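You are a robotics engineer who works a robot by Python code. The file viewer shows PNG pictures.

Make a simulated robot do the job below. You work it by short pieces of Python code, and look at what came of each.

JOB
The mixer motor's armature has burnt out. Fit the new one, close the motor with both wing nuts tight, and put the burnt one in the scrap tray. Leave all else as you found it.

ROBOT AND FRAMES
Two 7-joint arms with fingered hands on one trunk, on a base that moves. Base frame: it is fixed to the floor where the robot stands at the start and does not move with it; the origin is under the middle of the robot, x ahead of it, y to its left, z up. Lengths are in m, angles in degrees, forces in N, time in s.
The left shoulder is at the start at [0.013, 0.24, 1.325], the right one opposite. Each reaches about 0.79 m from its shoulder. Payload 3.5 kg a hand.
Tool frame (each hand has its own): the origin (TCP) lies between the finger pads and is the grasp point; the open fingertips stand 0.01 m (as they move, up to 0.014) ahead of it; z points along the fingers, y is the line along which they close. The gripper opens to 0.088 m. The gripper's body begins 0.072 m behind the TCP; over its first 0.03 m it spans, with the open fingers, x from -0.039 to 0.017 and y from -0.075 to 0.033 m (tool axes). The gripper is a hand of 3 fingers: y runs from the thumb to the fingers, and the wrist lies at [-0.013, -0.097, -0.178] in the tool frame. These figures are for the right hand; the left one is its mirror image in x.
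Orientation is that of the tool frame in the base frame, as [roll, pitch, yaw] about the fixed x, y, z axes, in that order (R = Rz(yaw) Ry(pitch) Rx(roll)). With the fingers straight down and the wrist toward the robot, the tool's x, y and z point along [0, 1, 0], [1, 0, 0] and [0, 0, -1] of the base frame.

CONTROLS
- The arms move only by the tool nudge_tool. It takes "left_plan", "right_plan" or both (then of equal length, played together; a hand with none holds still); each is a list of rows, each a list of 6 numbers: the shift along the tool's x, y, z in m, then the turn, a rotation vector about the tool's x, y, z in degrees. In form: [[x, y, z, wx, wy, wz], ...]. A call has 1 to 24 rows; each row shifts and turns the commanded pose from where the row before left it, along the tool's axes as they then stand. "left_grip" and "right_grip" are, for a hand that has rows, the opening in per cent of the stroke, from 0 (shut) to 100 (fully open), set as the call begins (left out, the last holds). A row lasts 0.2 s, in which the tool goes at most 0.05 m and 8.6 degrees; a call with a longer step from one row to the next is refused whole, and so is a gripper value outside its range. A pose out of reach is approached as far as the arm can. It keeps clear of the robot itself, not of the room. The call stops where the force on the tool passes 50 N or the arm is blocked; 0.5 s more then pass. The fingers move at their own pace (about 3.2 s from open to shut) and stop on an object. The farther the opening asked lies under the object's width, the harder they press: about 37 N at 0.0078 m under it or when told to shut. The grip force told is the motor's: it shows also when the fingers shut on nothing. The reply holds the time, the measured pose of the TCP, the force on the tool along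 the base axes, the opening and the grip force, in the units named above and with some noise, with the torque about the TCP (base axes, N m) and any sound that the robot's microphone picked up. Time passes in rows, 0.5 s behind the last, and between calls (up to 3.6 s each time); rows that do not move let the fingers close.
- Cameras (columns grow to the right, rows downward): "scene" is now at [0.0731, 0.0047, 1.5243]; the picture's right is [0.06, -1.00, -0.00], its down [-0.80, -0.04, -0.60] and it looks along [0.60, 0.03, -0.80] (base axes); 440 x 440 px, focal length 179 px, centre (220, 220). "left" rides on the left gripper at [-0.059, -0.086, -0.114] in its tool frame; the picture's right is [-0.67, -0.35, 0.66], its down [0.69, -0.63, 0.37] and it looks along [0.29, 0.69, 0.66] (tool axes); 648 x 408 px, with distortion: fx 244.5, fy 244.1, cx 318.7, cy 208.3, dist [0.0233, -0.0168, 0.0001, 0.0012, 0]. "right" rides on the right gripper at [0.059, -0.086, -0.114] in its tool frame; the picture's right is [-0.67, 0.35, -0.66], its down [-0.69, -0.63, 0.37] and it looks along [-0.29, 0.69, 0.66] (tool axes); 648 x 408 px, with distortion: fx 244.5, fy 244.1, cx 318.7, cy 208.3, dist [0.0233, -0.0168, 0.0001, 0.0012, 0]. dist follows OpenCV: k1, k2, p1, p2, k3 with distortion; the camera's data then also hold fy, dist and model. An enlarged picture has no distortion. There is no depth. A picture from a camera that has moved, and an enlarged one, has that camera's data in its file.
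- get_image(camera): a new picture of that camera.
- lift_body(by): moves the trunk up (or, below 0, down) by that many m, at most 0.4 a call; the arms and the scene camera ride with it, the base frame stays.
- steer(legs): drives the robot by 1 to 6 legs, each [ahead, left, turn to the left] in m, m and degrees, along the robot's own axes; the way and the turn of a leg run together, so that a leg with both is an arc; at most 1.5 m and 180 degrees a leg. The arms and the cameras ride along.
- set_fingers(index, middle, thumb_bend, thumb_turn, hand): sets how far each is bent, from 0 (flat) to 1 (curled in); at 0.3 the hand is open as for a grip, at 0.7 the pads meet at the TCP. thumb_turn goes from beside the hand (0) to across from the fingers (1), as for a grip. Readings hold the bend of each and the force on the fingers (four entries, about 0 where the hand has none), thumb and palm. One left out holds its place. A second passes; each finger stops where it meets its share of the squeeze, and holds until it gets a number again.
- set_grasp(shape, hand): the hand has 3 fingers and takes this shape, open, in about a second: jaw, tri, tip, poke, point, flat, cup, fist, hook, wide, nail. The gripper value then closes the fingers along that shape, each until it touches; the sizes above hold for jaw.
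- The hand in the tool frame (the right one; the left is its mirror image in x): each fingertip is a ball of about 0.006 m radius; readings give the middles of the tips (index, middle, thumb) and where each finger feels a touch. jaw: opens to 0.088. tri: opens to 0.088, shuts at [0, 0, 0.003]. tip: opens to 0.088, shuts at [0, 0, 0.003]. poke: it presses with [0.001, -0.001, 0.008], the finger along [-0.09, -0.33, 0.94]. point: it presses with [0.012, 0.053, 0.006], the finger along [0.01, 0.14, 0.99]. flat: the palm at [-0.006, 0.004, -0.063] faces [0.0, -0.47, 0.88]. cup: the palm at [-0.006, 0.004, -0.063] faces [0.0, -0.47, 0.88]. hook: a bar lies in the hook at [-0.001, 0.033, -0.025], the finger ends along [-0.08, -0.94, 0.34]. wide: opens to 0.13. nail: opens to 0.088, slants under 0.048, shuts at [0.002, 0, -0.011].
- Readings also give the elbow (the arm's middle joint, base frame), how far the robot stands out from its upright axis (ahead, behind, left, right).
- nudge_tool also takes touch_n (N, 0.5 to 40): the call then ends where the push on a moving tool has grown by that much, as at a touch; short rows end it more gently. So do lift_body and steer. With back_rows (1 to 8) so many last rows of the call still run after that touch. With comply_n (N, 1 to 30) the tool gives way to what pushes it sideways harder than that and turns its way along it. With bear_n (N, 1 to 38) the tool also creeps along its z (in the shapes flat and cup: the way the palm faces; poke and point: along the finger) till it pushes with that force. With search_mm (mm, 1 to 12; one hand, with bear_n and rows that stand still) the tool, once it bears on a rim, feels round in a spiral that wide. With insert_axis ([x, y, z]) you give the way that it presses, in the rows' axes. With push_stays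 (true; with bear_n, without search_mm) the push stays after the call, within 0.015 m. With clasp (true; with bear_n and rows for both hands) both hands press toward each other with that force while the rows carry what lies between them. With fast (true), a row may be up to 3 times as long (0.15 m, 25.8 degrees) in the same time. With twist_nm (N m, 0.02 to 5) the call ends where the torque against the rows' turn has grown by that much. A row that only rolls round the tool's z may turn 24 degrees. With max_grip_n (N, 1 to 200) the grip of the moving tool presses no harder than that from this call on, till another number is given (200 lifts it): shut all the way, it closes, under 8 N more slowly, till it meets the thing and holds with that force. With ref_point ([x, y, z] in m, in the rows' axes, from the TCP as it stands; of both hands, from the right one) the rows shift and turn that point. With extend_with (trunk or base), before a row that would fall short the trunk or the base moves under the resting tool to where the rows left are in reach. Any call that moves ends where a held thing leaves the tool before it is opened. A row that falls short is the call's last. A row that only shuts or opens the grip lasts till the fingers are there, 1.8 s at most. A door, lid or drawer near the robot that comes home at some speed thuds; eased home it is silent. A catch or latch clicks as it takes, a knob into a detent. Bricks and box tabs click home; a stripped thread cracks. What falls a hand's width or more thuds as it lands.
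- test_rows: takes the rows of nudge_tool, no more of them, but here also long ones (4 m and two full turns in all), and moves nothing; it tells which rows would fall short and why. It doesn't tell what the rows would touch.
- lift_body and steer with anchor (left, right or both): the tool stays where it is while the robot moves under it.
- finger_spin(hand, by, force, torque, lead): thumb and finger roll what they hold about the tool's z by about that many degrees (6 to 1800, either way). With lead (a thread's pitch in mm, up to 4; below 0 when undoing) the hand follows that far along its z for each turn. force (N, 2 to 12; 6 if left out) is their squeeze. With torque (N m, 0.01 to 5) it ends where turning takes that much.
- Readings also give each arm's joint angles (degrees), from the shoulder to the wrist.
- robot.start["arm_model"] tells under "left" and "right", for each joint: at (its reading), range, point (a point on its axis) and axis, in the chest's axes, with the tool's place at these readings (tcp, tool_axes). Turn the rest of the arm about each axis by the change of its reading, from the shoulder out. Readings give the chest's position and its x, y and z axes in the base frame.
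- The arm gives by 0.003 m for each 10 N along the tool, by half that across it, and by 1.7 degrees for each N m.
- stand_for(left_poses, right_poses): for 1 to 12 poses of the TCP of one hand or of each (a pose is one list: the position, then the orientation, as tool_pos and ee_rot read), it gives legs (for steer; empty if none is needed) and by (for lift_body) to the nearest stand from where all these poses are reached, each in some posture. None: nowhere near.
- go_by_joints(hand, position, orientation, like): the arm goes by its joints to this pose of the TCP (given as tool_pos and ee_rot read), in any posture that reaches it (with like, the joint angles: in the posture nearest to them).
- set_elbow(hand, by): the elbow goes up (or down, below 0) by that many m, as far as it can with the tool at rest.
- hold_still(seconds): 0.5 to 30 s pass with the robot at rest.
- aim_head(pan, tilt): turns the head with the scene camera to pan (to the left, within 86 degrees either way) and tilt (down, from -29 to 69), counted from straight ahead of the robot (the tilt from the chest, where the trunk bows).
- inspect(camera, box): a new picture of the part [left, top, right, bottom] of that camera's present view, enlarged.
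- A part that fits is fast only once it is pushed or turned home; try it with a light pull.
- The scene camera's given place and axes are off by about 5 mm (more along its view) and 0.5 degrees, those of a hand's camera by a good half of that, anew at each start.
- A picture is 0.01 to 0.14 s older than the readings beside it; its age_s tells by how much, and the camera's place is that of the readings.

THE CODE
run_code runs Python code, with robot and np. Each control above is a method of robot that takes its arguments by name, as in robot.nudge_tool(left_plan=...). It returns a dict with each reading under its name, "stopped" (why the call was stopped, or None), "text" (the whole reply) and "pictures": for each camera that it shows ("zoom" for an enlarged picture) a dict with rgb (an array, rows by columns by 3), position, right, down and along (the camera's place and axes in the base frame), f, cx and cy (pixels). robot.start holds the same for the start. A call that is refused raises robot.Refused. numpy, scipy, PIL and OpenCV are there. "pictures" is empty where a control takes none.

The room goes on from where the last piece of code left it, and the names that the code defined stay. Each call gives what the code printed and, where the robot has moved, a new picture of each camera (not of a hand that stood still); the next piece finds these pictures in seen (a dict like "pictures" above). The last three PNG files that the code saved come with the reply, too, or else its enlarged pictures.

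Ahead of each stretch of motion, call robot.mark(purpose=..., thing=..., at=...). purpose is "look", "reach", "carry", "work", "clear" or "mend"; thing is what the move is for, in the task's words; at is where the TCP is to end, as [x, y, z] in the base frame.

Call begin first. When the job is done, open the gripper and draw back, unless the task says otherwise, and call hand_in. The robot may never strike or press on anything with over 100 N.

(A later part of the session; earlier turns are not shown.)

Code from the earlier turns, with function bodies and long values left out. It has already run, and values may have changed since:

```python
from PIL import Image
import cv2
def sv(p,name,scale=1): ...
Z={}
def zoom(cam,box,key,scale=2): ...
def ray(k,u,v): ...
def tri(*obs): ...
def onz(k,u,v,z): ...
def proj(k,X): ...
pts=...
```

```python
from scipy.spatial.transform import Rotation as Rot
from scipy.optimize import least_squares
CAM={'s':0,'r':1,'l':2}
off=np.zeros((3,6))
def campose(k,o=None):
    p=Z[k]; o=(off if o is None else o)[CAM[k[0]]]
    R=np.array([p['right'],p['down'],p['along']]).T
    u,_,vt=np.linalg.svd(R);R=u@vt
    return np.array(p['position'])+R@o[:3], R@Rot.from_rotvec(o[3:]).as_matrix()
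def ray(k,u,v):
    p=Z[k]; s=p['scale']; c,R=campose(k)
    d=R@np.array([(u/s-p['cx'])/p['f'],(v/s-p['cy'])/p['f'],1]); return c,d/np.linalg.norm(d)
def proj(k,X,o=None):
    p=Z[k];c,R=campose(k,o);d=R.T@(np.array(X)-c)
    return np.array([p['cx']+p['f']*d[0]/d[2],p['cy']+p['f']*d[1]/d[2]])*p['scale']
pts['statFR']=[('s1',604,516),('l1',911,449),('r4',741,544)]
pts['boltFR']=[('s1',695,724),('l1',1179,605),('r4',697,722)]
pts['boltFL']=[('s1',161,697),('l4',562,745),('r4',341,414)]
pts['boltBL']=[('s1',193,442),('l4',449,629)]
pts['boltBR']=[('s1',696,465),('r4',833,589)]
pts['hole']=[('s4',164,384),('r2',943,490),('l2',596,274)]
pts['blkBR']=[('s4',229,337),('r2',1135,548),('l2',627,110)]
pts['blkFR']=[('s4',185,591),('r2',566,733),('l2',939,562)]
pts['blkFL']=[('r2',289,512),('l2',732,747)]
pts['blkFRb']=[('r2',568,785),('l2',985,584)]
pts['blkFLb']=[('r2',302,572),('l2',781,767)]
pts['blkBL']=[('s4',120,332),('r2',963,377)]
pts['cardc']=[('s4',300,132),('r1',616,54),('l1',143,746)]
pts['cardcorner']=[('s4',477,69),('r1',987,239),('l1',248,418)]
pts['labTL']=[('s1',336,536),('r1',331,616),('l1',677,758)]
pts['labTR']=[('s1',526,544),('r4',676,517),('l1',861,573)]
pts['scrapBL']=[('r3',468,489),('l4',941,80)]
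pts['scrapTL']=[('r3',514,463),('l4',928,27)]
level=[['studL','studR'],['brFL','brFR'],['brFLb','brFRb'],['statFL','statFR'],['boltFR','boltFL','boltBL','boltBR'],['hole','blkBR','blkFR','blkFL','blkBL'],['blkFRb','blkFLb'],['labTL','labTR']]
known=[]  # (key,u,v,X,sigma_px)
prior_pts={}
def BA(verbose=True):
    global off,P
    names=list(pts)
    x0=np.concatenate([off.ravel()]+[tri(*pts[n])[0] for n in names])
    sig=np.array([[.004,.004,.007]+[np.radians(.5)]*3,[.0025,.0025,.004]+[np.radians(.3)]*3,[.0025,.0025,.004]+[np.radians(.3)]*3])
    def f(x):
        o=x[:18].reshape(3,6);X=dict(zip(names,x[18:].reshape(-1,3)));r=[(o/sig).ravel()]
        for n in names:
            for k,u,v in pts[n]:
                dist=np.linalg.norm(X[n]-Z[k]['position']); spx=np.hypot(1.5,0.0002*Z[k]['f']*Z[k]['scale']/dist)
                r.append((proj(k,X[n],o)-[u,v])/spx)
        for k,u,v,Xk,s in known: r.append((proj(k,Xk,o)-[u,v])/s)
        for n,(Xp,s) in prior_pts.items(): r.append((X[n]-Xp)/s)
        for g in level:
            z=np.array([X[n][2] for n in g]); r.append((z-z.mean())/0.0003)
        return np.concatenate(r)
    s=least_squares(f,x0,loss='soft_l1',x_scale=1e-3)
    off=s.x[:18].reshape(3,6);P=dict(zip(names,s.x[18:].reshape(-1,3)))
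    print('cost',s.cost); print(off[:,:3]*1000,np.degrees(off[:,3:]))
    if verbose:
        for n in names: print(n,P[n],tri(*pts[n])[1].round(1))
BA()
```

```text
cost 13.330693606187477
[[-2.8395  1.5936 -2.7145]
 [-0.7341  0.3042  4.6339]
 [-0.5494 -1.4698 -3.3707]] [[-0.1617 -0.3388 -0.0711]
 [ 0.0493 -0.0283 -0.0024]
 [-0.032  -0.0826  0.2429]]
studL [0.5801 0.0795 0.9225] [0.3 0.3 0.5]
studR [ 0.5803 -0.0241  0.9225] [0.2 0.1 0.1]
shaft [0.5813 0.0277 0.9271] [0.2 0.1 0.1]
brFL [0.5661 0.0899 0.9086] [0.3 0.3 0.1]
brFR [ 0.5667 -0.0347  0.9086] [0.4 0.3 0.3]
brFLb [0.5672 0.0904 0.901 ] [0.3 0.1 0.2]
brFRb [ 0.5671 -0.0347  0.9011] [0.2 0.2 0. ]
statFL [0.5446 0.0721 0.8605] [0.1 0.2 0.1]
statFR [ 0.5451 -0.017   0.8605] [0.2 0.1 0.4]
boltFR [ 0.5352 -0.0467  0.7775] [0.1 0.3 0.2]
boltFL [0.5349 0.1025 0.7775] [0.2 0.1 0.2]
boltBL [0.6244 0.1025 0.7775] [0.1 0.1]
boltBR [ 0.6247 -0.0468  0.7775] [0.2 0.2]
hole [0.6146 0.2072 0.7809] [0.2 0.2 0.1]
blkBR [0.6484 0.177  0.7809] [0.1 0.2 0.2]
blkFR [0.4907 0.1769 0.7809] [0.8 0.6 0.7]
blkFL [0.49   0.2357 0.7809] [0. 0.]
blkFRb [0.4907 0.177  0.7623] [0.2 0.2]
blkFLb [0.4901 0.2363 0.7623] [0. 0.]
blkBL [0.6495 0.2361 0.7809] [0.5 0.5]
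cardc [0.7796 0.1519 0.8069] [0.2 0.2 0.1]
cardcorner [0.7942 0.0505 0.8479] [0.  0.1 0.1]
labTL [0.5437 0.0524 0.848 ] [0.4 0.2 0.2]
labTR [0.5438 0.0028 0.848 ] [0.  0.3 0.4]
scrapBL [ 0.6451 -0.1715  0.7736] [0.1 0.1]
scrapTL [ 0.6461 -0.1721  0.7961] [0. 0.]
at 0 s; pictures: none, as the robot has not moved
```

```python
def circ(c,r,n=48): 
    a=np.linspace(0,2*np.pi,n+1); return np.array(c)+np.c_[r*np.cos(a),r*np.sin(a),0*a]
def overlay(k,curves,name=None,crop=None,mag=1):
    p=Z[k]; s=p['scale']*mag
    im=cv2.resize(p['rgb'],None,fx=s,fy=s,interpolation=cv2.INTER_CUBIC).copy()
    cols=[(0,255,0),(255,0,255),(0,255,255),(255,255,0),(255,60,60)]
    for i,c in enumerate(curves):
        q=np.array([proj(k,x)*mag-0.5 for x in c]); cv2.polylines(im,[np.round(q*16).astype(np.int32)],False,cols[i%5],1,cv2.LINE_AA,4)
    if crop is not None:
        l,t,r,b=[max(0,int(v*mag)) for v in crop]; im=im[t:b,l:r]
    if name: Image.fromarray(im).save(name)
    return im
def onx(k,u,v,x):
    p,d=ray(k,u,v);return p+d*(x-p[0])/d[0]
def ony(k,u,v,y):
    p,d=ray(k,u,v);return p+d*(y-p[1])/d[1]
def hcat(ims,name):
    h=max(i.shape[0] for i in ims); Image.fromarray(np.hstack([np.pad(i,((0,h-i.shape[0]),(0,4),(0,0))) for i in ims])).save(name)
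print('wing outline (front face)',[ (onx('l1',u,v,0.579)-[0,-0.0241,0.9086]).round(4)[1:] for u,v in [(693,222),(638,225),(627,195),(637,175),(655,167),(686,177),(732,130),(733,75),(752,47),(772,60),(762,143)]])
sx,sy=0.5803,-0.0241
cs=[circ([sx,sy,.9086],.0068),circ([sx,sy,.9160],.0068),circ([sx,sy,.9225],.003)]
cb=[circ([.5802,.0277,.9086],.013),circ([.5802,.0277,.9166],.013),circ([.5802,.0277,.9166],.006),circ(P['shaft'],.004)]
hcat([overlay('l1',cs,crop=[600,20,850,260],mag=2),overlay('r1',cs,crop=[820,520,1040,760],mag=2),overlay('s1',cs,crop=[570,200,730,360],mag=3)],'a.png')
print('new top',tri(('r2',572,12),('s4',85,359)))
ax,ay=0.5245,0.2066
ca=[circ([ax,ay,.908],.004),circ([ax,ay,.880],.006),circ([ax,ay,.875],.0125),circ([ax,ay,.858],.0125),circ([ax,ay,.843],.022),circ([ax,ay,.803],.022)]
hcat([overlay('r2',ca,crop=[350,0,850,700]),overlay('l2',ca,crop=[280,200,880,700])],'b.png')
print('tray rim FL',tri(('r3',403,303),('l1',1022,157),('s4',771,336)),'BL',tri(('r3',534,135),('l1',774,92),('s4',764,189)))
for n,(u,v) in {'BR':(898,520),'Fmid':(790,707)}.items(): print(n,onz('r3',u,v,0.803))
print('tray foot',onz('r3',331,372,.762),onz('r3',735,758,.762))
print('table edge',onz('s4',20,731,.762),onz('s4',860,776,.762))
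zoom('scene',[240,140,400,320],'s5')
```

```text
wing outline (front face) [array([0.0083, 0.0025]), array([0.0167, 0.0113]), array([0.0157, 0.0173]), array([0.0125, 0.0185]), array([0.0092, 0.0167]), array([0.0054, 0.0102]), array([-0.0053,  0.0093]), array([-0.0097,  0.0168]), array([-0.0146,  0.0176]), array([-0.0166,  0.0126]), array([-0.0088,  0.0025])]
new top (array([0.5254, 0.2071, 0.9183]), array([0.3888, 0.3888]))
tray rim FL (array([ 0.647 , -0.1125,  0.8072]), array([2.3794, 0.9242, 1.4809])) BL (array([ 0.7488, -0.1132,  0.8073]), array([0.5898, 0.6332, 0.9092]))
BR [ 0.7551 -0.3099  0.803 ]
Fmid [ 0.6484 -0.2948  0.803 ]
tray foot [ 0.6504 -0.1167  0.762 ] [ 0.6514 -0.3095  0.762 ]
table edge [0.4205 0.2463 0.762 ] [ 0.4211 -0.1504  0.762 ]
at 0 s; pictures: a.png, b.png, s5.png
```

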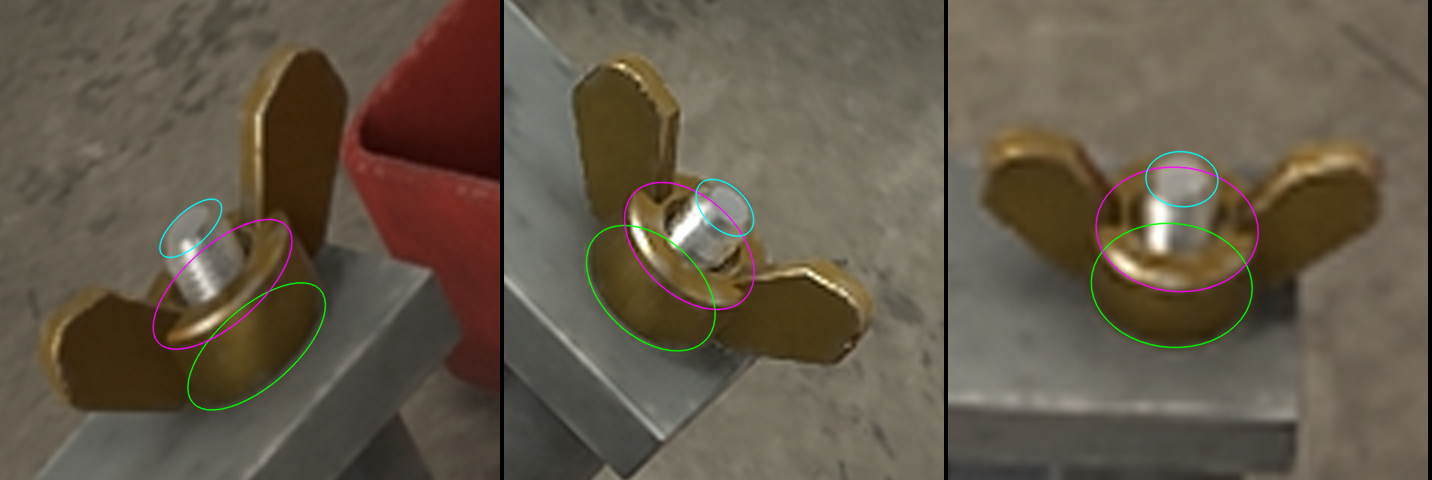

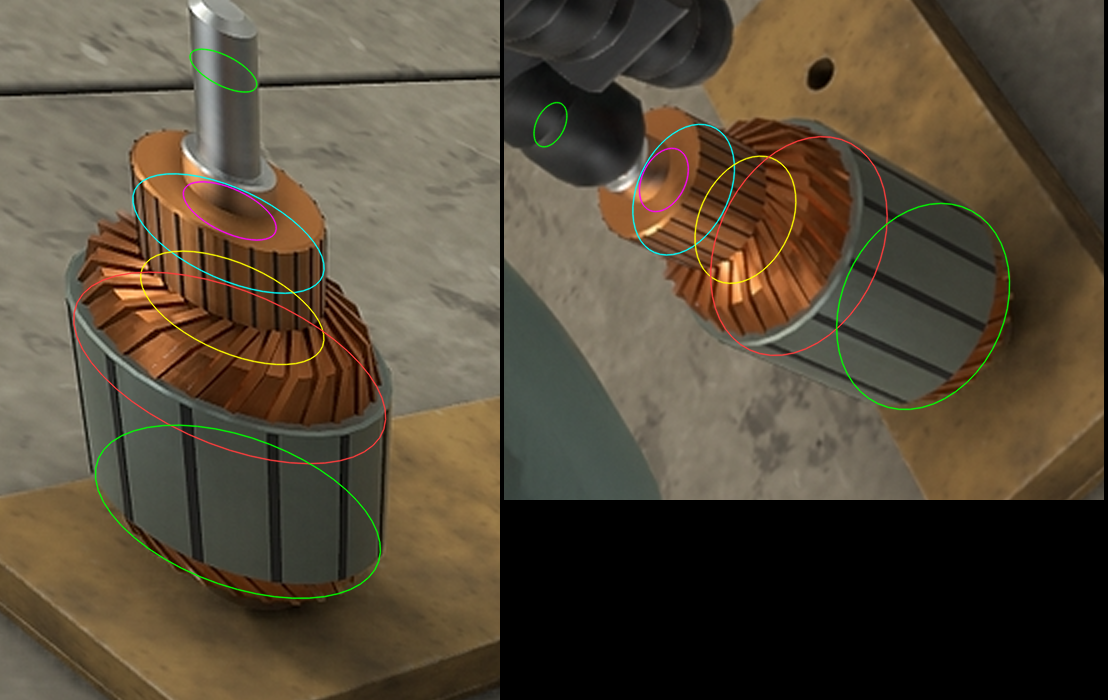

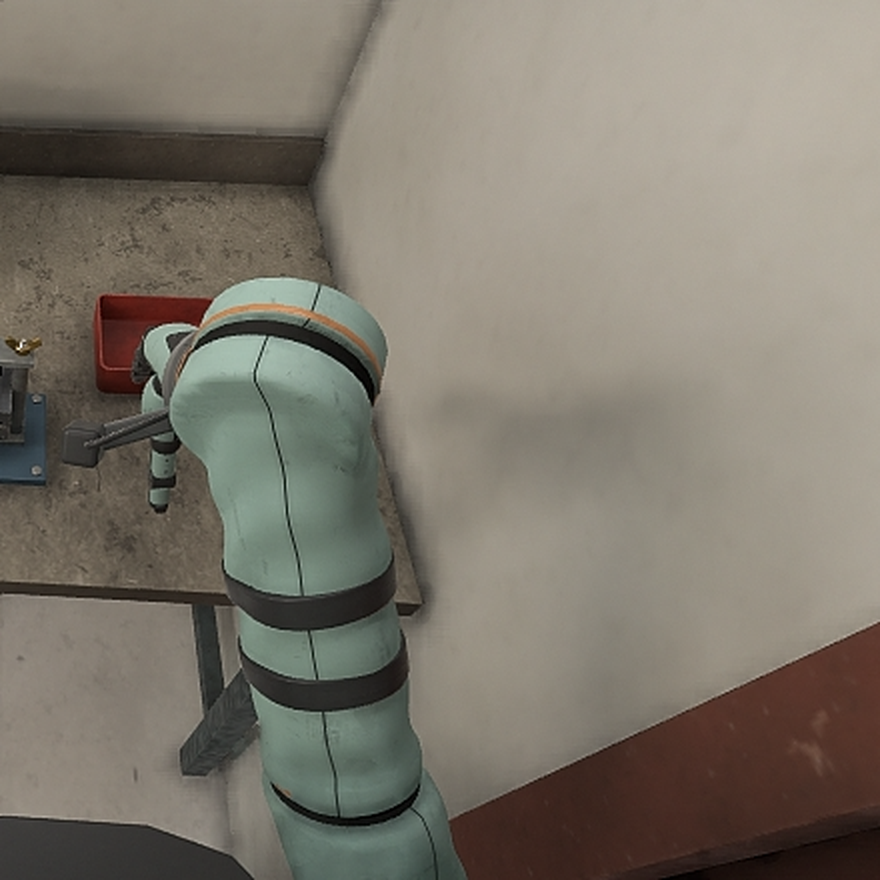

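```python
print('table right',onz('s5',422,602,.762),onz('s5',310,183,.762),'wall floor',onz('s5',224,860,0),onz('s5',218,790,0),'foot',onz('s5',183,774,0))
R0=np.array([[0,1,0],[1,0,0],[0,0,-1.]])
def Rz(a): return Rot.from_euler('z',a,degrees=True).as_matrix()
def Rx(a): return Rot.from_euler('x',a,degrees=True).as_matrix()
def Ry(a): return Rot.from_euler('y',a,degrees=True).as_matrix()
def RY(a): return Rz(a)@R0
def eul(R): return Rot.from_matrix(R).as_euler('xyz',degrees=True)
AM=robot.start['arm_model']
def fk(hand,q):
    m=AM[hand]; R=np.eye(3); t=np.zeros(3); J=[]
    for i in range(7):
        a=np.array(m['axis'][i]); a/=np.linalg.norm(a); p=np.array(m['point'][i])
        J.append(R@p+t)
        Ri=Rot.from_rotvec(a*np.radians(q[i]-m['at'][i])).as_matrix()
        t=t+R@(p-Ri@p); R=R@Ri
    return R@np.array(m['tcp'])+t, R@np.array(m['tool_axes']).T, J
def ik(hand,p,R,q0,chest,Rc=np.eye(3)):
    m=AM[hand]; lo,hi=np.array(m['range']).T
    def f(q):
        t,Rr,_=fk(hand,q)
        return np.r_[(Rc@t+chest-p)*1000, np.degrees(Rot.from_matrix(Rc@Rr@R.T).as_rotvec())*3,(q-q0)*0.01]
    s=least_squares(f,np.clip(q0,lo+1e-3,hi-1e-3),bounds=(lo,hi),max_nfev=40)
    return s.x,np.linalg.norm(s.fun[:6])
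chest=np.array(robot.start['chest position'])
print(fk('left',AM['left']['at'])[0]+chest)
for dx,dz in [(0,0),(0.1,-0.05),(0.15,0)]:
  for nm,y in [('L',.0795),('R',-.024)]:
    out=[]
    for sgn in (1,-1):
        q=np.array(AM['left']['at'])
        for a in range(0,200,30):
            yaw=-45+sgn*a
            q,e=ik('left',np.array([.58,y,.918]),RY(yaw),q,chest+[dx,0,dz]); out.append((yaw,round(e)))
            if a==0 and sgn==1: q00=q.round()
    print(dx,dz,nm,sorted(set(out)),q00)
r=robot.stand_for(left_poses=[[.58,y,.918]+list(eul(RY(a))) for y in(.0795,-.024) for a in (-90,-45,0)]+[[.48,.05,.77]+list(eul(RY(0))),[.525,.207,.878]+list(eul(RY(0))),[.58,.028,1.04]+list(eul(RY(0)))],
  right_poses=[[.58,.028,.887]+list(eul(RY(0))),[.58,.028,1.04]+list(eul(RY(0))),[.70,-.22,.80]+list(eul(RY(0)))])
print(r['text'])
```

```text
table right [ 0.4227 -0.403   0.762 ] [ 1.0118 -0.4082  0.762 ] wall floor [ 0.3248 -0.3953  0.    ] [ 0.4265 -0.3983 -0.    ] foot [ 0.4477 -0.344   0.    ]
[0.3786 0.1494 0.9906]
0 0 L [(-225, 69), (-195, 78), (-165, 74), (-135, 58), (-105, 32), (-75, 1), (-45, 0), (-15, 0), (15, 0), (45, 0), (75, 19), (105, 47), (135, 71)] [ 42.   5. -10.  52.  53. -69. -15.]
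0 0 R [(-225, 96), (-195, 101), (-165, 93), (-135, 73), (-105, 45), (-75, 15), (-45, 0), (-15, 0), (15, 0), (45, 21), (75, 51), (105, 78), (135, 100)] [ 52.  -4. -17.  36.  46. -57. -10.]
0.1 -0.05 L [(-225, 1), (-195, 9), (-165, 4), (-135, 0), (-105, 0), (-75, 0), (-45, 0), (-15, 0), (15, 0), (45, 0), (75, 0), (105, 12), (135, 21)] [ 24.   8. -15.  93.  56. -93.   8.]
0.1 -0.05 R [(-225, 32), (-195, 36), (-165, 25), (-135, 3), (-105, 0), (-75, 0), (-45, 0), (-15, 0), (15, 0), (45, 0), (75, 0), (105, 28), (135, 64)] [ 30.  -2. -23.  84.  45. -87.  15.]
0.15 0 L [(-225, 0), (-195, 0), (-165, 0), (-135, 0), (-105, 0), (-75, 0), (-45, 0), (-15, 0), (15, 0), (45, 0), (75, 0), (105, 17), (135, 27)] [ 14.  10. -21.  98.  51. -84.   6.]
0.15 0 R [(-225, 19), (-195, 21), (-165, 10), (-135, 0), (-105, 0), (-75, 0), (-45, 0), (-15, 0), (15, 0), (45, 0), (75, 0), (105, 40), (135, 70)] [ 21.   1. -30.  89.  39. -80.  15.]
legs: [[0.075, 0.0, 0.0]]
by: -0.3
at 0 s; pictures: scene
```

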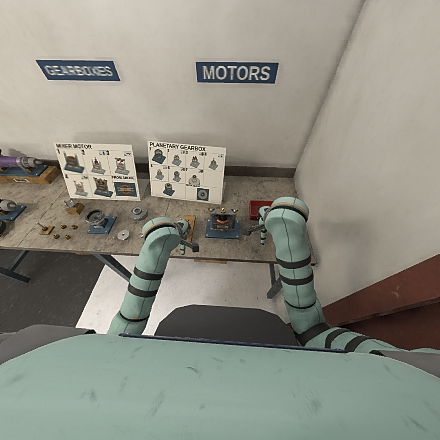

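```python
S=dict(robot.start)
def upd(r,show='left'):
    for k,v in r.items():
        if k!='pictures': S[k]=v
    if show:
        keys=['tool_pos','ee_rot','force','torque','opening','grip_force','finger forces','fingertips']
        print('t',r.get('time_s'),'stopped:',r.get('stopped'))
        for h in (['left','right'] if show=='both' else [show]):
            print(' ',h,{k:r.get(h+'_'+k) for k in keys})
        extra={k:v for k,v in r.items() if k not in robot.start}
        if extra: print('  extra',extra)
    return r
def pose(h): return np.array(S[h+'_tool_pos'],float),Rot.from_euler('xyz',S[h+'_ee_rot'],degrees=True).as_matrix()
def tips(h):
    p,R=pose(h); return p+np.array(S[h+'_fingertips'])@R.T
def rows_from(p,R,poses):
    rows=[]
    for q,Q in poses:
        rows.append([float(v) for v in np.r_[R.T@(q-p),np.degrees(Rot.from_matrix(R.T@Q).as_rotvec())]]); p,R=np.array(q),Q
    return rows
def path(p,R,way,Rend=None,n=None,step=0.035,astep=7.0,blend=0.03,rot_span=(0,1)):
    """rounded polyline through way, eased; orientation turns over rot_span of the way"""
    W=[np.array(p,float)]+[np.array(w,float) for w in way]; Q=[W[0]]
    for a,b,c in zip(W,W[1:],W[2:]):
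        d1=min(blend,np.linalg.norm(b-a)/2); d2=min(blend,np.linalg.norm(c-b)/2)
        s=b+(a-b)/np.linalg.norm(a-b)*d1; e=b+(c-b)/np.linalg.norm(c-b)*d2
        Q+=[(1-t)**2*s+2*t*(1-t)*b+t*t*e for t in np.linspace(0,1,12)]
    Q=np.array(Q+[W[-1]]); L=np.r_[0,np.cumsum(np.linalg.norm(np.diff(Q,axis=0),axis=1)+1e-9)]
    Rend=R if Rend is None else Rend; rv=Rot.from_matrix(R.T@Rend).as_rotvec()
    if n is None: n=int(max(2,np.ceil(1.3*max(L[-1]/step,np.degrees(np.linalg.norm(rv))/astep/(rot_span[1]-rot_span[0])))))
    w=np.minimum(1,np.minimum(np.arange(n)+0.8,n-np.arange(n)-0.2)/max(1,n*0.25)); s=np.cumsum(w)/w.sum()
    return [(np.array([np.interp(u*L[-1],L,Q[:,i]) for i in range(3)]),R@Rot.from_rotvec(rv*np.clip((u-rot_span[0])/(rot_span[1]-rot_span[0]),0,1)).as_matrix()) for u in s]
def plan(h,way,Rend=None,**kw):
    p,R=pose(h); return rows_from(p,R,path(p,R,way,Rend,**kw))
robot.mark(purpose='reach',thing='mixer motor',at=[0.527,0.179,0.985])
r=upd(robot.steer(legs=[[0.15,0.03,0]]),'both'); print(r['text'])
```

```text
t 1.9 stopped: None
  left {'tool_pos': [0.5238, 0.1809, 0.9839], 'ee_rot': [-179.7, -0.1, 90.0], 'force': [1.1, -0.1, 0.0], 'torque': [0.0, 0.02, -0.01], 'opening': 0.0876, 'grip_force': 0.1, 'finger forces': [0.1, 0.0, 0.1, 0.1, 0.1, 0.0], 'fingertips': [[-0.0044, 0.0486, 0.0014], [0.0092, 0.0499, 0.003], [-0.0008, -0.0502, 0.0014]]}
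  right {'tool_pos': [0.5406, -0.0706, 1.0536], 'ee_rot': [-179.7, 0.1, 90.1], 'force': [-0.6, -0.1, 0.5], 'torque': [-0.03, -0.01, 0.0], 'opening': 0.0875, 'grip_force': 0.1, 'finger forces': [0.0, 0.0, 0.0, 0.0, 0.1, 0.1], 'fingertips': [[0.0046, 0.0492, 0.0023], [-0.0089, 0.0501, 0.003], [0.0005, -0.05, 0.0007]]}
time_s: 1.9
left_tool_pos: [0.5238, 0.1809, 0.9839]
left_ee_rot: [-179.7, -0.1, 90.0]
left_force: [1.1, -0.1, 0.0]
left_torque: [0.0, 0.02, -0.01]
left_opening: 0.0876
left_grip_force: 0.1
left_shape: jaw
left_bend: [0.3, 0.3, 0.3, 0.97]
left_finger forces: [0.1, 0.0, 0.1, 0.1, 0.1, 0.0]
left_fingertips: [[-0.0044, 0.0486, 0.0014], [0.0092, 0.0499, 0.003], [-0.0008, -0.0502, 0.0014]]
left_joint angles: [1.1, 3.2, -18.0, 125.6, 27.0, -109.4, 52.0]
left_elbow: [0.19, 0.276, 1.0259]
right_tool_pos: [0.5406, -0.0706, 1.0536]
right_ee_rot: [-179.7, 0.1, 90.1]
right_force: [-0.6, -0.1, 0.5]
right_torque: [-0.03, -0.01, 0.0]
right_opening: 0.0875
right_grip_force: 0.1
right_shape: jaw
right_bend: [0.3, 0.3, 0.3, 0.97]
right_finger forces: [0.0, 0.0, 0.0, 0.0, 0.1, 0.1]
right_fingertips: [[0.0046, 0.0492, 0.0023], [-0.0089, 0.0501, 0.003], [0.0005, -0.05, 0.0007]]
right_joint angles: [13.0, -4.4, -20.1, 126.2, 33.1, -130.9, 64.2]
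right_elbow: [0.249, -0.1713, 1.0358]
trunk travel left (down, up): [-0.398, 0.057]
robot x, y, heading: [0.1485, 0.0309, 0.1]
stands out: [0.458, 0.262, 0.309, 0.3]
chest position: [0.124, 0.031, 1.3238]
chest axes: [[0.9999, 0.0012, -0.0129], [-0.0012, 1.0, -0.0006], [0.0129, 0.0006, 0.9999]]
head pan, tilt: [3.2, 52.4]
at 2 s; pictures: scene, right, left
```

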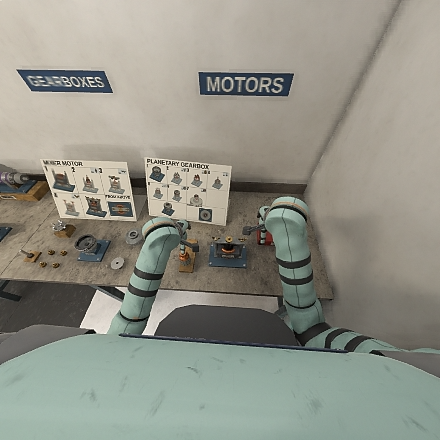

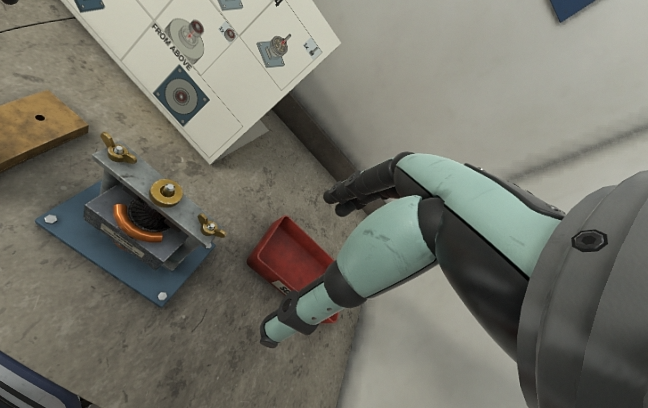

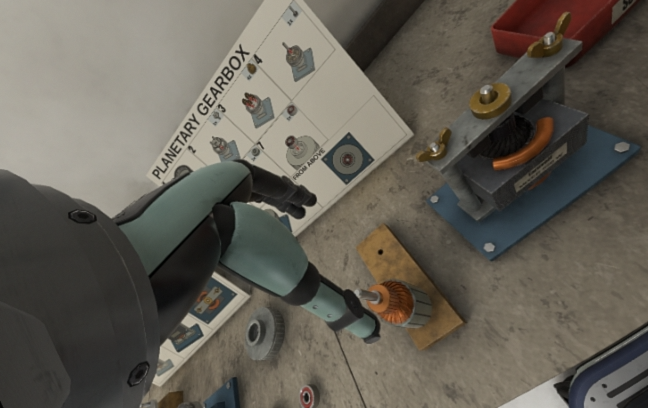

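```python
zoom('left',[405,0,645,265],'l5'); zoom('right',[30,120,250,310],'r5'); zoom('scene',[172,215,262,285],'s6')
for k in ['l5','r5','s6']:
    print(k,{n:proj(k,P[n]).round().tolist() for n in ['studL','studR','shaft','boltFL','boltFR','boltBL','boltBR','hole']})
```

```text
l5 {'studL': [587.0, 469.0], 'studR': [927.0, 147.0], 'shaft': [736.0, 307.0], 'boltFL': [746.0, 767.0], 'boltFR': [1141.0, 474.0], 'boltBL': [589.0, 627.0], 'boltBR': [879.0, 375.0], 'hole': [432.0, 781.0]}
r5 {'studL': [570.0, 128.0], 'studR': [967.0, 460.0], 'shaft': [790.0, 293.0], 'boltFL': [269.0, 430.0], 'boltFR': [753.0, 761.0], 'boltBL': [578.0, 246.0], 'boltBR': [949.0, 544.0], 'hole': [219.0, -6.0]}
s6 {'studL': [430.0, 321.0], 'studR': [689.0, 334.0], 'shaft': [560.0, 319.0], 'boltFL': [379.0, 570.0], 'boltFR': [710.0, 588.0], 'boltBL': [396.0, 395.0], 'boltBR': [706.0, 411.0], 'hole': [177.0, 397.0]}
at 2 s; pictures: l5.png, r5.png, s6.png
```

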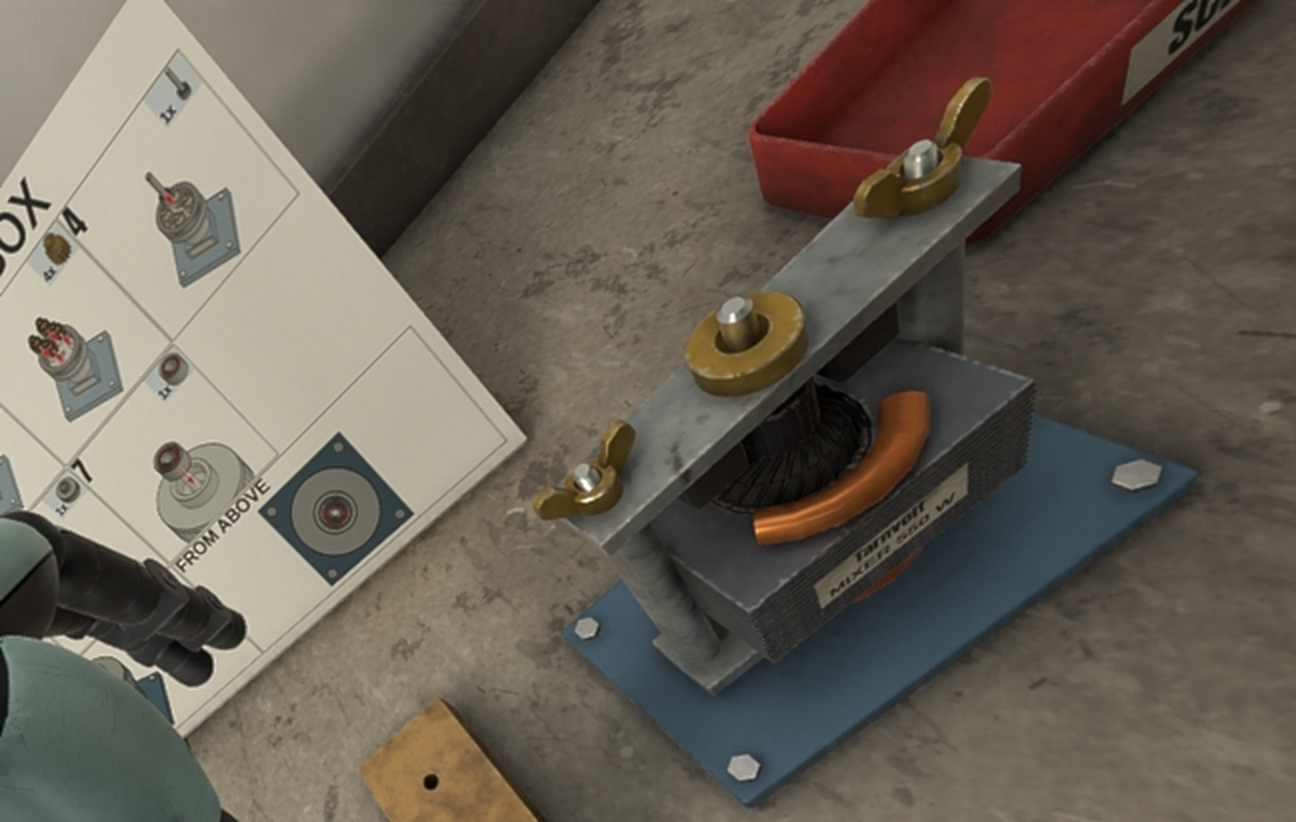

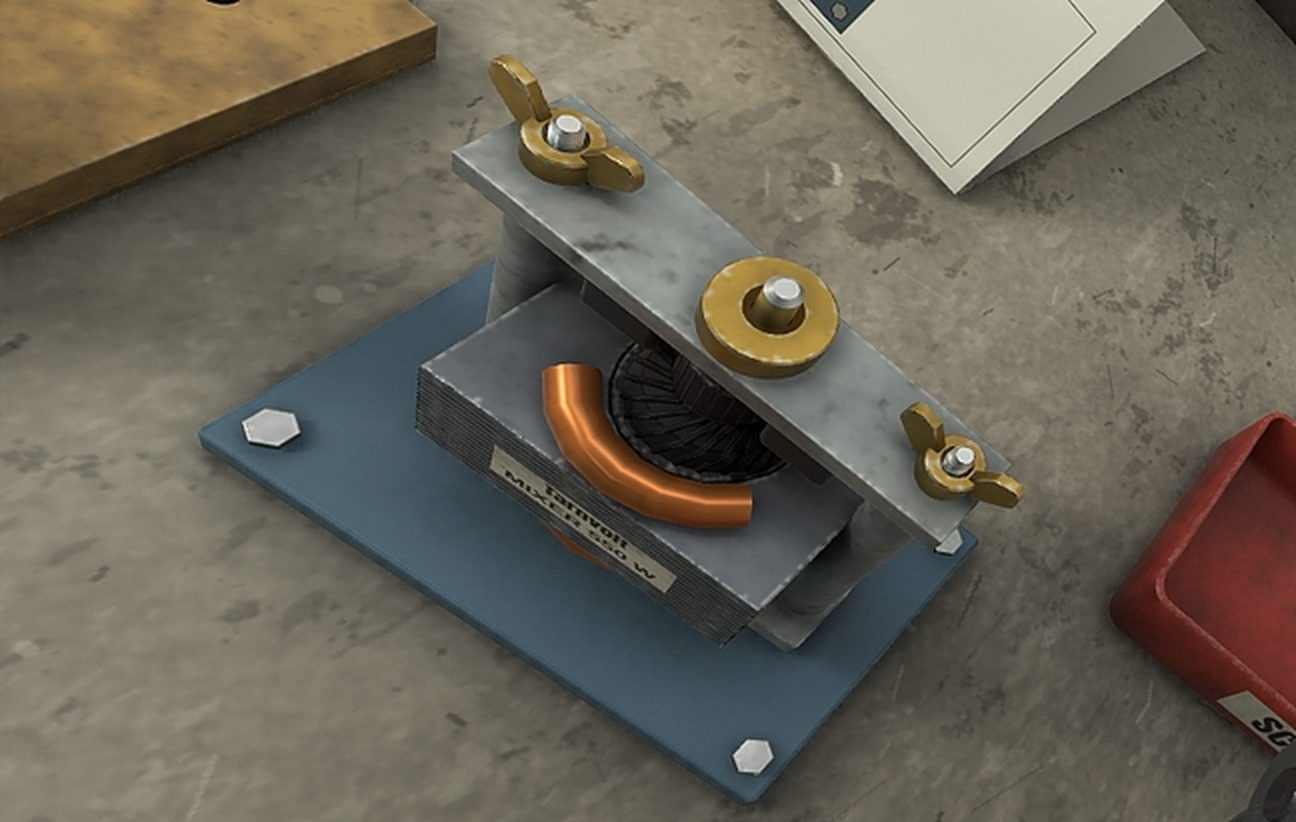

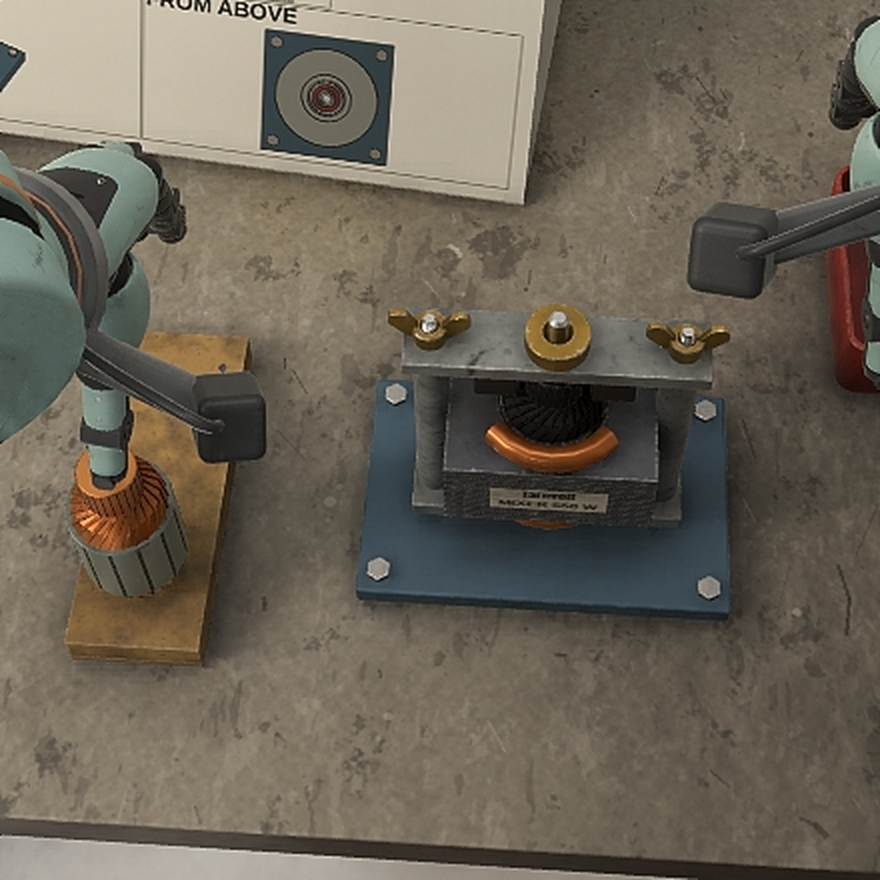

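```python
zoom('left',[410,5,590,170],'l6'); zoom('left',[280,180,440,350],'l7'); zoom('right',[90,125,230,245],'r6')
for k in ['l6','r6']:
    print(k,{n:proj(k,P[n]).round().tolist() for n in ['studL','studR','shaft','brFL','brFR']})
print([proj('l7',t).round() for t in tips('left')],proj('l7',P['hole']),proj('l7',[.5254,.2071,.9183]))
```

```text
l6 {'studL': [319.0, 698.0], 'studR': [884.0, 162.0], 'shaft': [568.0, 429.0], 'brFL': [353.0, 822.0], 'brFR': [1050.0, 190.0]}
r6 {'studL': [373.0, 163.0], 'studR': [1009.0, 696.0], 'shaft': [726.0, 428.0], 'brFL': [186.0, 210.0], 'brFR': [972.0, 835.0]}
[array([416., 117.]), array([365., 174.]), array([715., 749.])] [750.9985 348.2001] [637.9001 544.2976]
at 2 s; pictures: l6.png, l7.png, r6.png
```

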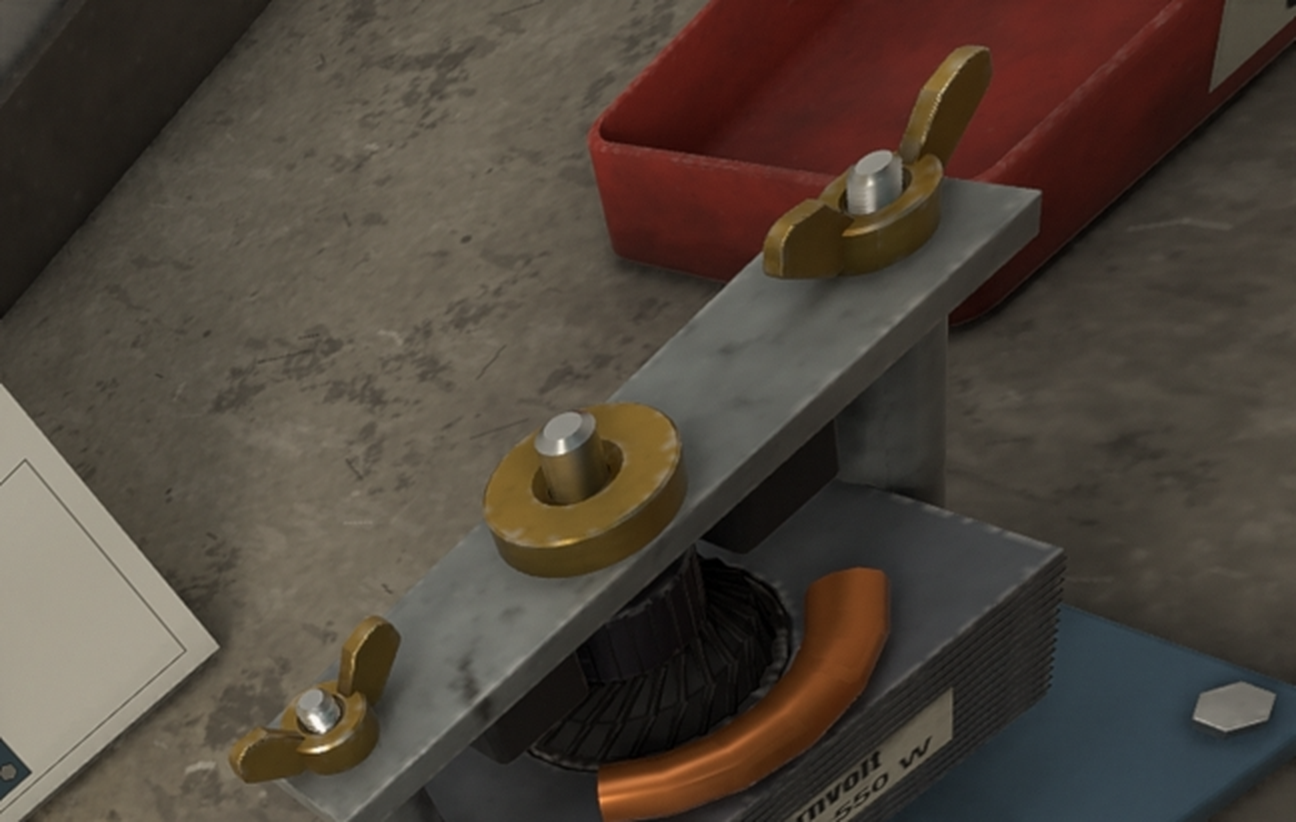

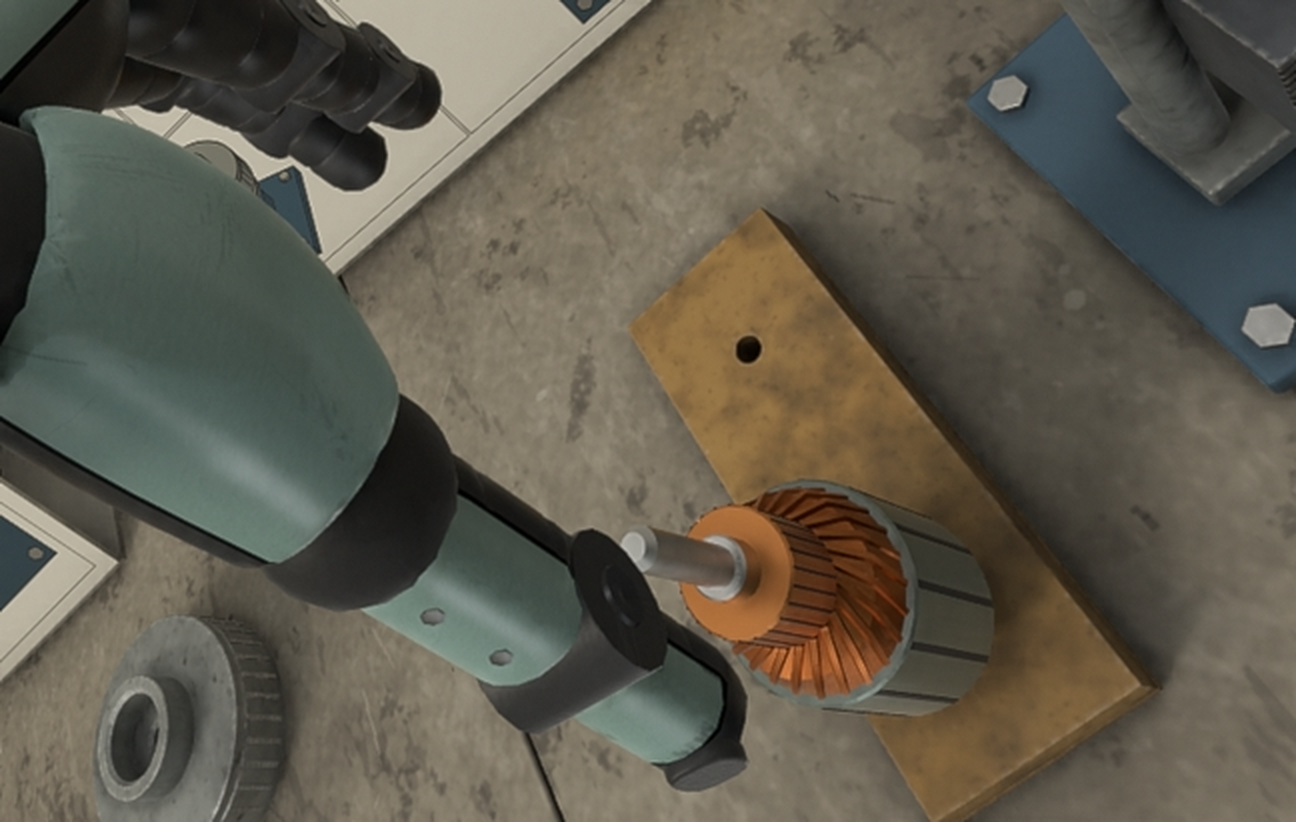

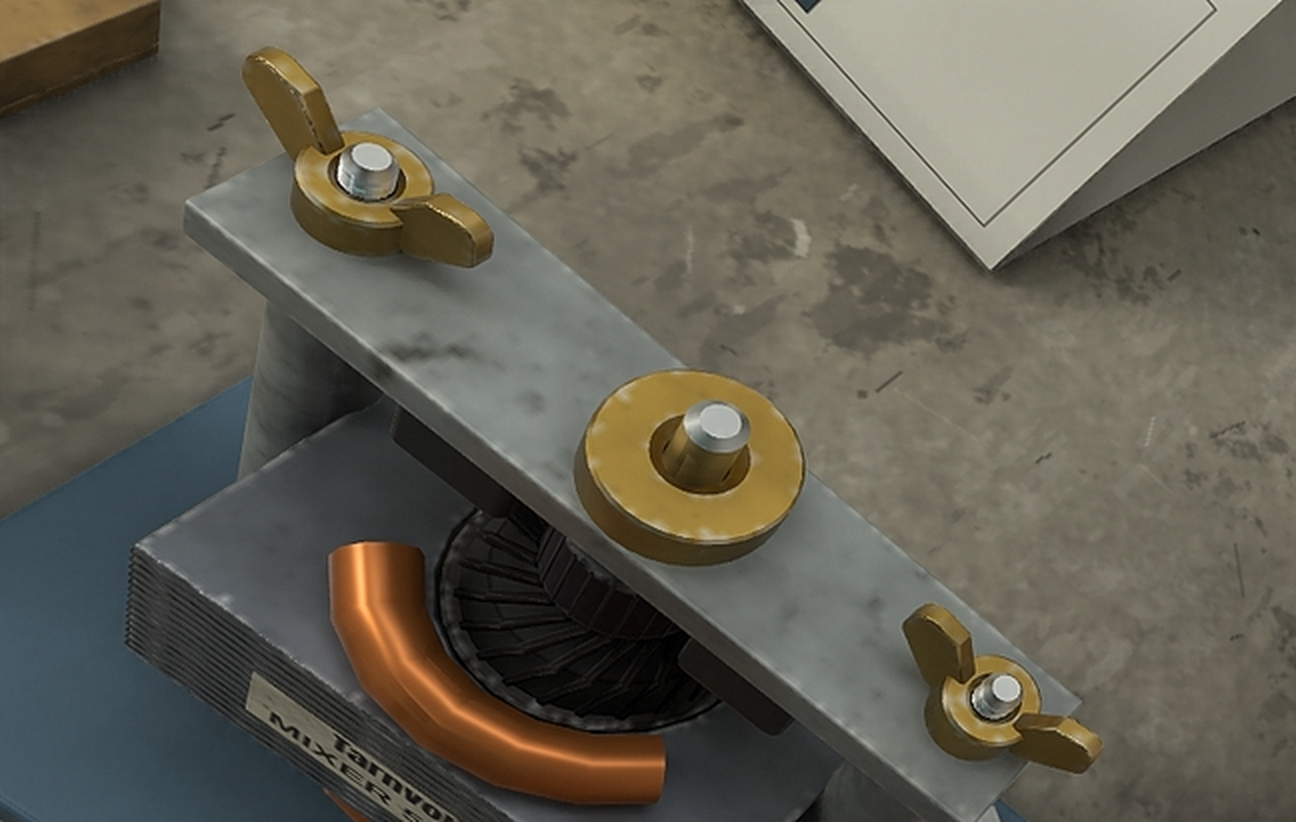

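```python
def add(**kw):
    for n,o in kw.items(): pts.setdefault(n,[]).extend(o)
add(studL=[('l6',312,699),('r6',371,156),('s6',430,320)],studR=[('l6',875,162),('r6',1005,688),('s6',688,332)],shaft=[('l6',563,427),('r6',720,421),('s6',559,318)],
 brFL=[('r6',186,202),('l5',607,541),('s6',402,359)],brFR=[('l6',1041,191),('r5',940,542),('s6',713,374)],
 brBL=[('r6',377,107)],brBR=[('r6',1083,702)],
 statFL=[('r6',135,544),('l5',751,612),('s6',442,471)],statFR=[('l6',1063,548),('r5',758,611),('s6',659,482)],
 boltFL=[('l5',742,767),('r5',271,427),('s6',378,567)],boltFR=[('l5',1136,473),('r5',754,756),('s6',709,586)],boltBL=[('l5',585,627),('s6',395,392)],boltBR=[('s6',706,409)],
 hole=[('l7',748,349)],blkBR=[('l7',763,208),('r5',437,26)],blkBL=[('l7',628,327)],blkFR=[('l7',1143,683),('s6',202,649)],blkFL=[('s6',65,641)],
 cardc=[('l5',335,512),('s6',326,98)],cardcorner=[('l5',411,325),('r6',1216,9),('s6',522,36)],
 newtop=[('r2',572,12),('s4',85,359),('l7',635,549)])
pts['brBL'].append(('l6',262,752)); del pts['brBL'],pts['brBR']
tl=tips('left'); known+= [('l7',408,96,tl[0],4),('l7',354,157,tl[1],4)]
p0=np.array(robot.start['right_tool_pos']);Rr=Rot.from_euler('xyz',robot.start['right_ee_rot'],degrees=True).as_matrix(); tr=p0+np.array(robot.start['right_fingertips'])@Rr.T
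print([proj('r3',t) for t in tr])
known+=[('r3',722,357,tr[0],6),('r3',803,443,tr[1],6)]
kn=known; known=[]; BA(False); print('without tips',P['studL'],P['studR'],P['brFL']); print([proj(k,X)-[u,v] for k,u,v,X,s in kn])
known=kn; BA(); print([proj(k,X)-[u,v] for k,u,v,X,s in kn])
```

```text
[array([705.7088, 386.9081]), array([784.1642, 468.7508]), array([ 287.1022, 1326.1311])]
cost 37.24290269047782
[[-3.508   2.3288 -4.5753]
 [-0.041   0.164   5.4382]
 [-0.3712 -0.858  -2.4024]] [[-0.0381 -0.3824 -0.2592]
 [ 0.3022 -0.1023 -0.1302]
 [-0.0491 -0.268   0.0723]]
without tips [0.5821 0.0811 0.9215] [ 0.5827 -0.023   0.9216] [0.568  0.0913 0.9077]
[array([10.9039, 16.924 ]), array([13.1312, 12.6208]), array([-20.1955,  38.5225]), array([-22.3835,  34.8745])]
cost 41.20766232279706
[[-2.1069  5.6858 -5.8423]
 [-1.8017  3.7854  4.2476]
 [ 2.054   1.4625 -4.445 ]] [[-0.086  -0.4811 -0.1678]
 [ 0.3297 -0.2168 -0.0286]
 [-0.1165 -0.3025  0.1909]]
studL [0.5783 0.0808 0.92  ] [0.4 0.3 0.5 0.3 0.  0.5]
studR [ 0.5788 -0.0233  0.92  ] [0.2 0.1 0.2 0.2 0.2 0.1]
shaft [0.579  0.0287 0.9252] [0.4 0.2 0.2 0.2 0.1 0.3]
brFL [0.5642 0.091  0.9062] [0.9 0.2 0.4 0.4 1.1 2.1]
brFR [ 0.5652 -0.0339  0.9061] [1.  0.1 0.1 0.4 0.8 2.1]
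brFLb [0.5654 0.0918 0.8985] [0.2 0.1 0.2]
brFRb [ 0.5655 -0.034   0.8985] [0.1 0.1 0.1]
statFL [0.5425 0.0733 0.8579] [0.3 0.3 0.2 0.2 0.2 0.6]
statFR [ 0.5433 -0.0161  0.8578] [0.3 0.2 0.3 0.2 0.3 0.8]
boltFR [ 0.5343 -0.0461  0.7736] [0.4 0.3 0.4 0.4 0.3 0.2]
boltFL [0.5334 0.1042 0.7736] [0.2 0.2 0.3 0.3 0.3 0.3]
boltBL [0.6238 0.1045 0.7736] [0.2 0.2 0.3 0.1]
boltBR [ 0.6241 -0.0458  0.7736] [0.3 0.1 0.3]
hole [0.612  0.2092 0.7791] [0.1 0.2 0.1 0.2]
blkBR [0.6461 0.1791 0.779 ] [0.1 0.2 0.3 0.3 0.2]
blkFR [0.4878 0.1782 0.779 ] [0.8 0.4 0.9 0.3 1.2]
blkFL [0.4869 0.2374 0.779 ] [0.7 0.4 0.7]
blkFRb [0.4876 0.1783 0.7606] [0.3 0.3]
blkFLb [0.4868 0.2378 0.7607] [0.1 0.1]
blkBL [0.6466 0.2386 0.779 ] [0.4 0.6 0.2]
cardc [0.778  0.1543 0.8051] [0.2 0.5 0.1 0.5 0.6]
cardcorner [0.7922 0.0525 0.8464] [0.1 0.1 0.3 0.1 0.4 0.5]
labTL [0.5419 0.0536 0.8453] [0.5 0.3 0.2]
labTR [0.542  0.0038 0.8453] [0.1 0.4 0.4]
scrapBL [ 0.644  -0.1704  0.7707] [0. 0.]
scrapTL [ 0.645  -0.1711  0.7933] [0. 0.]
newtop [0.5222 0.2086 0.9163] [0.3 0.6 0.5]
[array([-3.3828,  1.2667]), array([-0.0309, -3.0967]), array([-1.0277,  6.0634]), array([-3.9758,  2.6215])]
at 2 s; pictures: none, as the robot has not moved
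```

```python
lp=plan('left',[[0.579,0.079,0.98],[0.579,0.079,0.943]],RY(0),n=11)
rp=plan('right',[[0.49,-0.18,0.90]],RY(50),n=11)
r=robot.test_rows(left_plan=lp,right_plan=rp); print(r['text']); print(np.array(rp))
```

```text
every row is in reach
left fingertips at the last pose, as now bent (base frame): [[0.626, 0.074, 0.944], [0.627, 0.088, 0.943], [0.527, 0.078, 0.945]]
right fingertips at the last pose, as now bent (base frame): [[0.515, -0.14, 0.9], [0.527, -0.148, 0.899], [0.455, -0.219, 0.9]]
[[-0.0036 -0.0016  0.005  -0.0106 -0.0012 -1.6327]
 [-0.0079 -0.0039  0.0113 -0.0239 -0.0027 -3.6736]
 [-0.0117 -0.0067  0.0173 -0.0365 -0.0042 -5.6125]
 [-0.011  -0.0079  0.0173 -0.0365 -0.0042 -5.6125]
 [-0.0101 -0.0089  0.0173 -0.0365 -0.0042 -5.6125]
 [-0.0092 -0.0099  0.0173 -0.0365 -0.0042 -5.6125]
 [-0.0082 -0.0107  0.0173 -0.0365 -0.0042 -5.6125]
 [-0.0071 -0.0115  0.0173 -0.0365 -0.0042 -5.6125]
 [-0.006  -0.0122  0.0173 -0.0365 -0.0042 -5.6125]
 [-0.0031 -0.0083  0.0113 -0.0239 -0.0027 -3.6736]
 [-0.0011 -0.0038  0.005  -0.0106 -0.0012 -1.6327]]
at 2 s; pictures: scene
```

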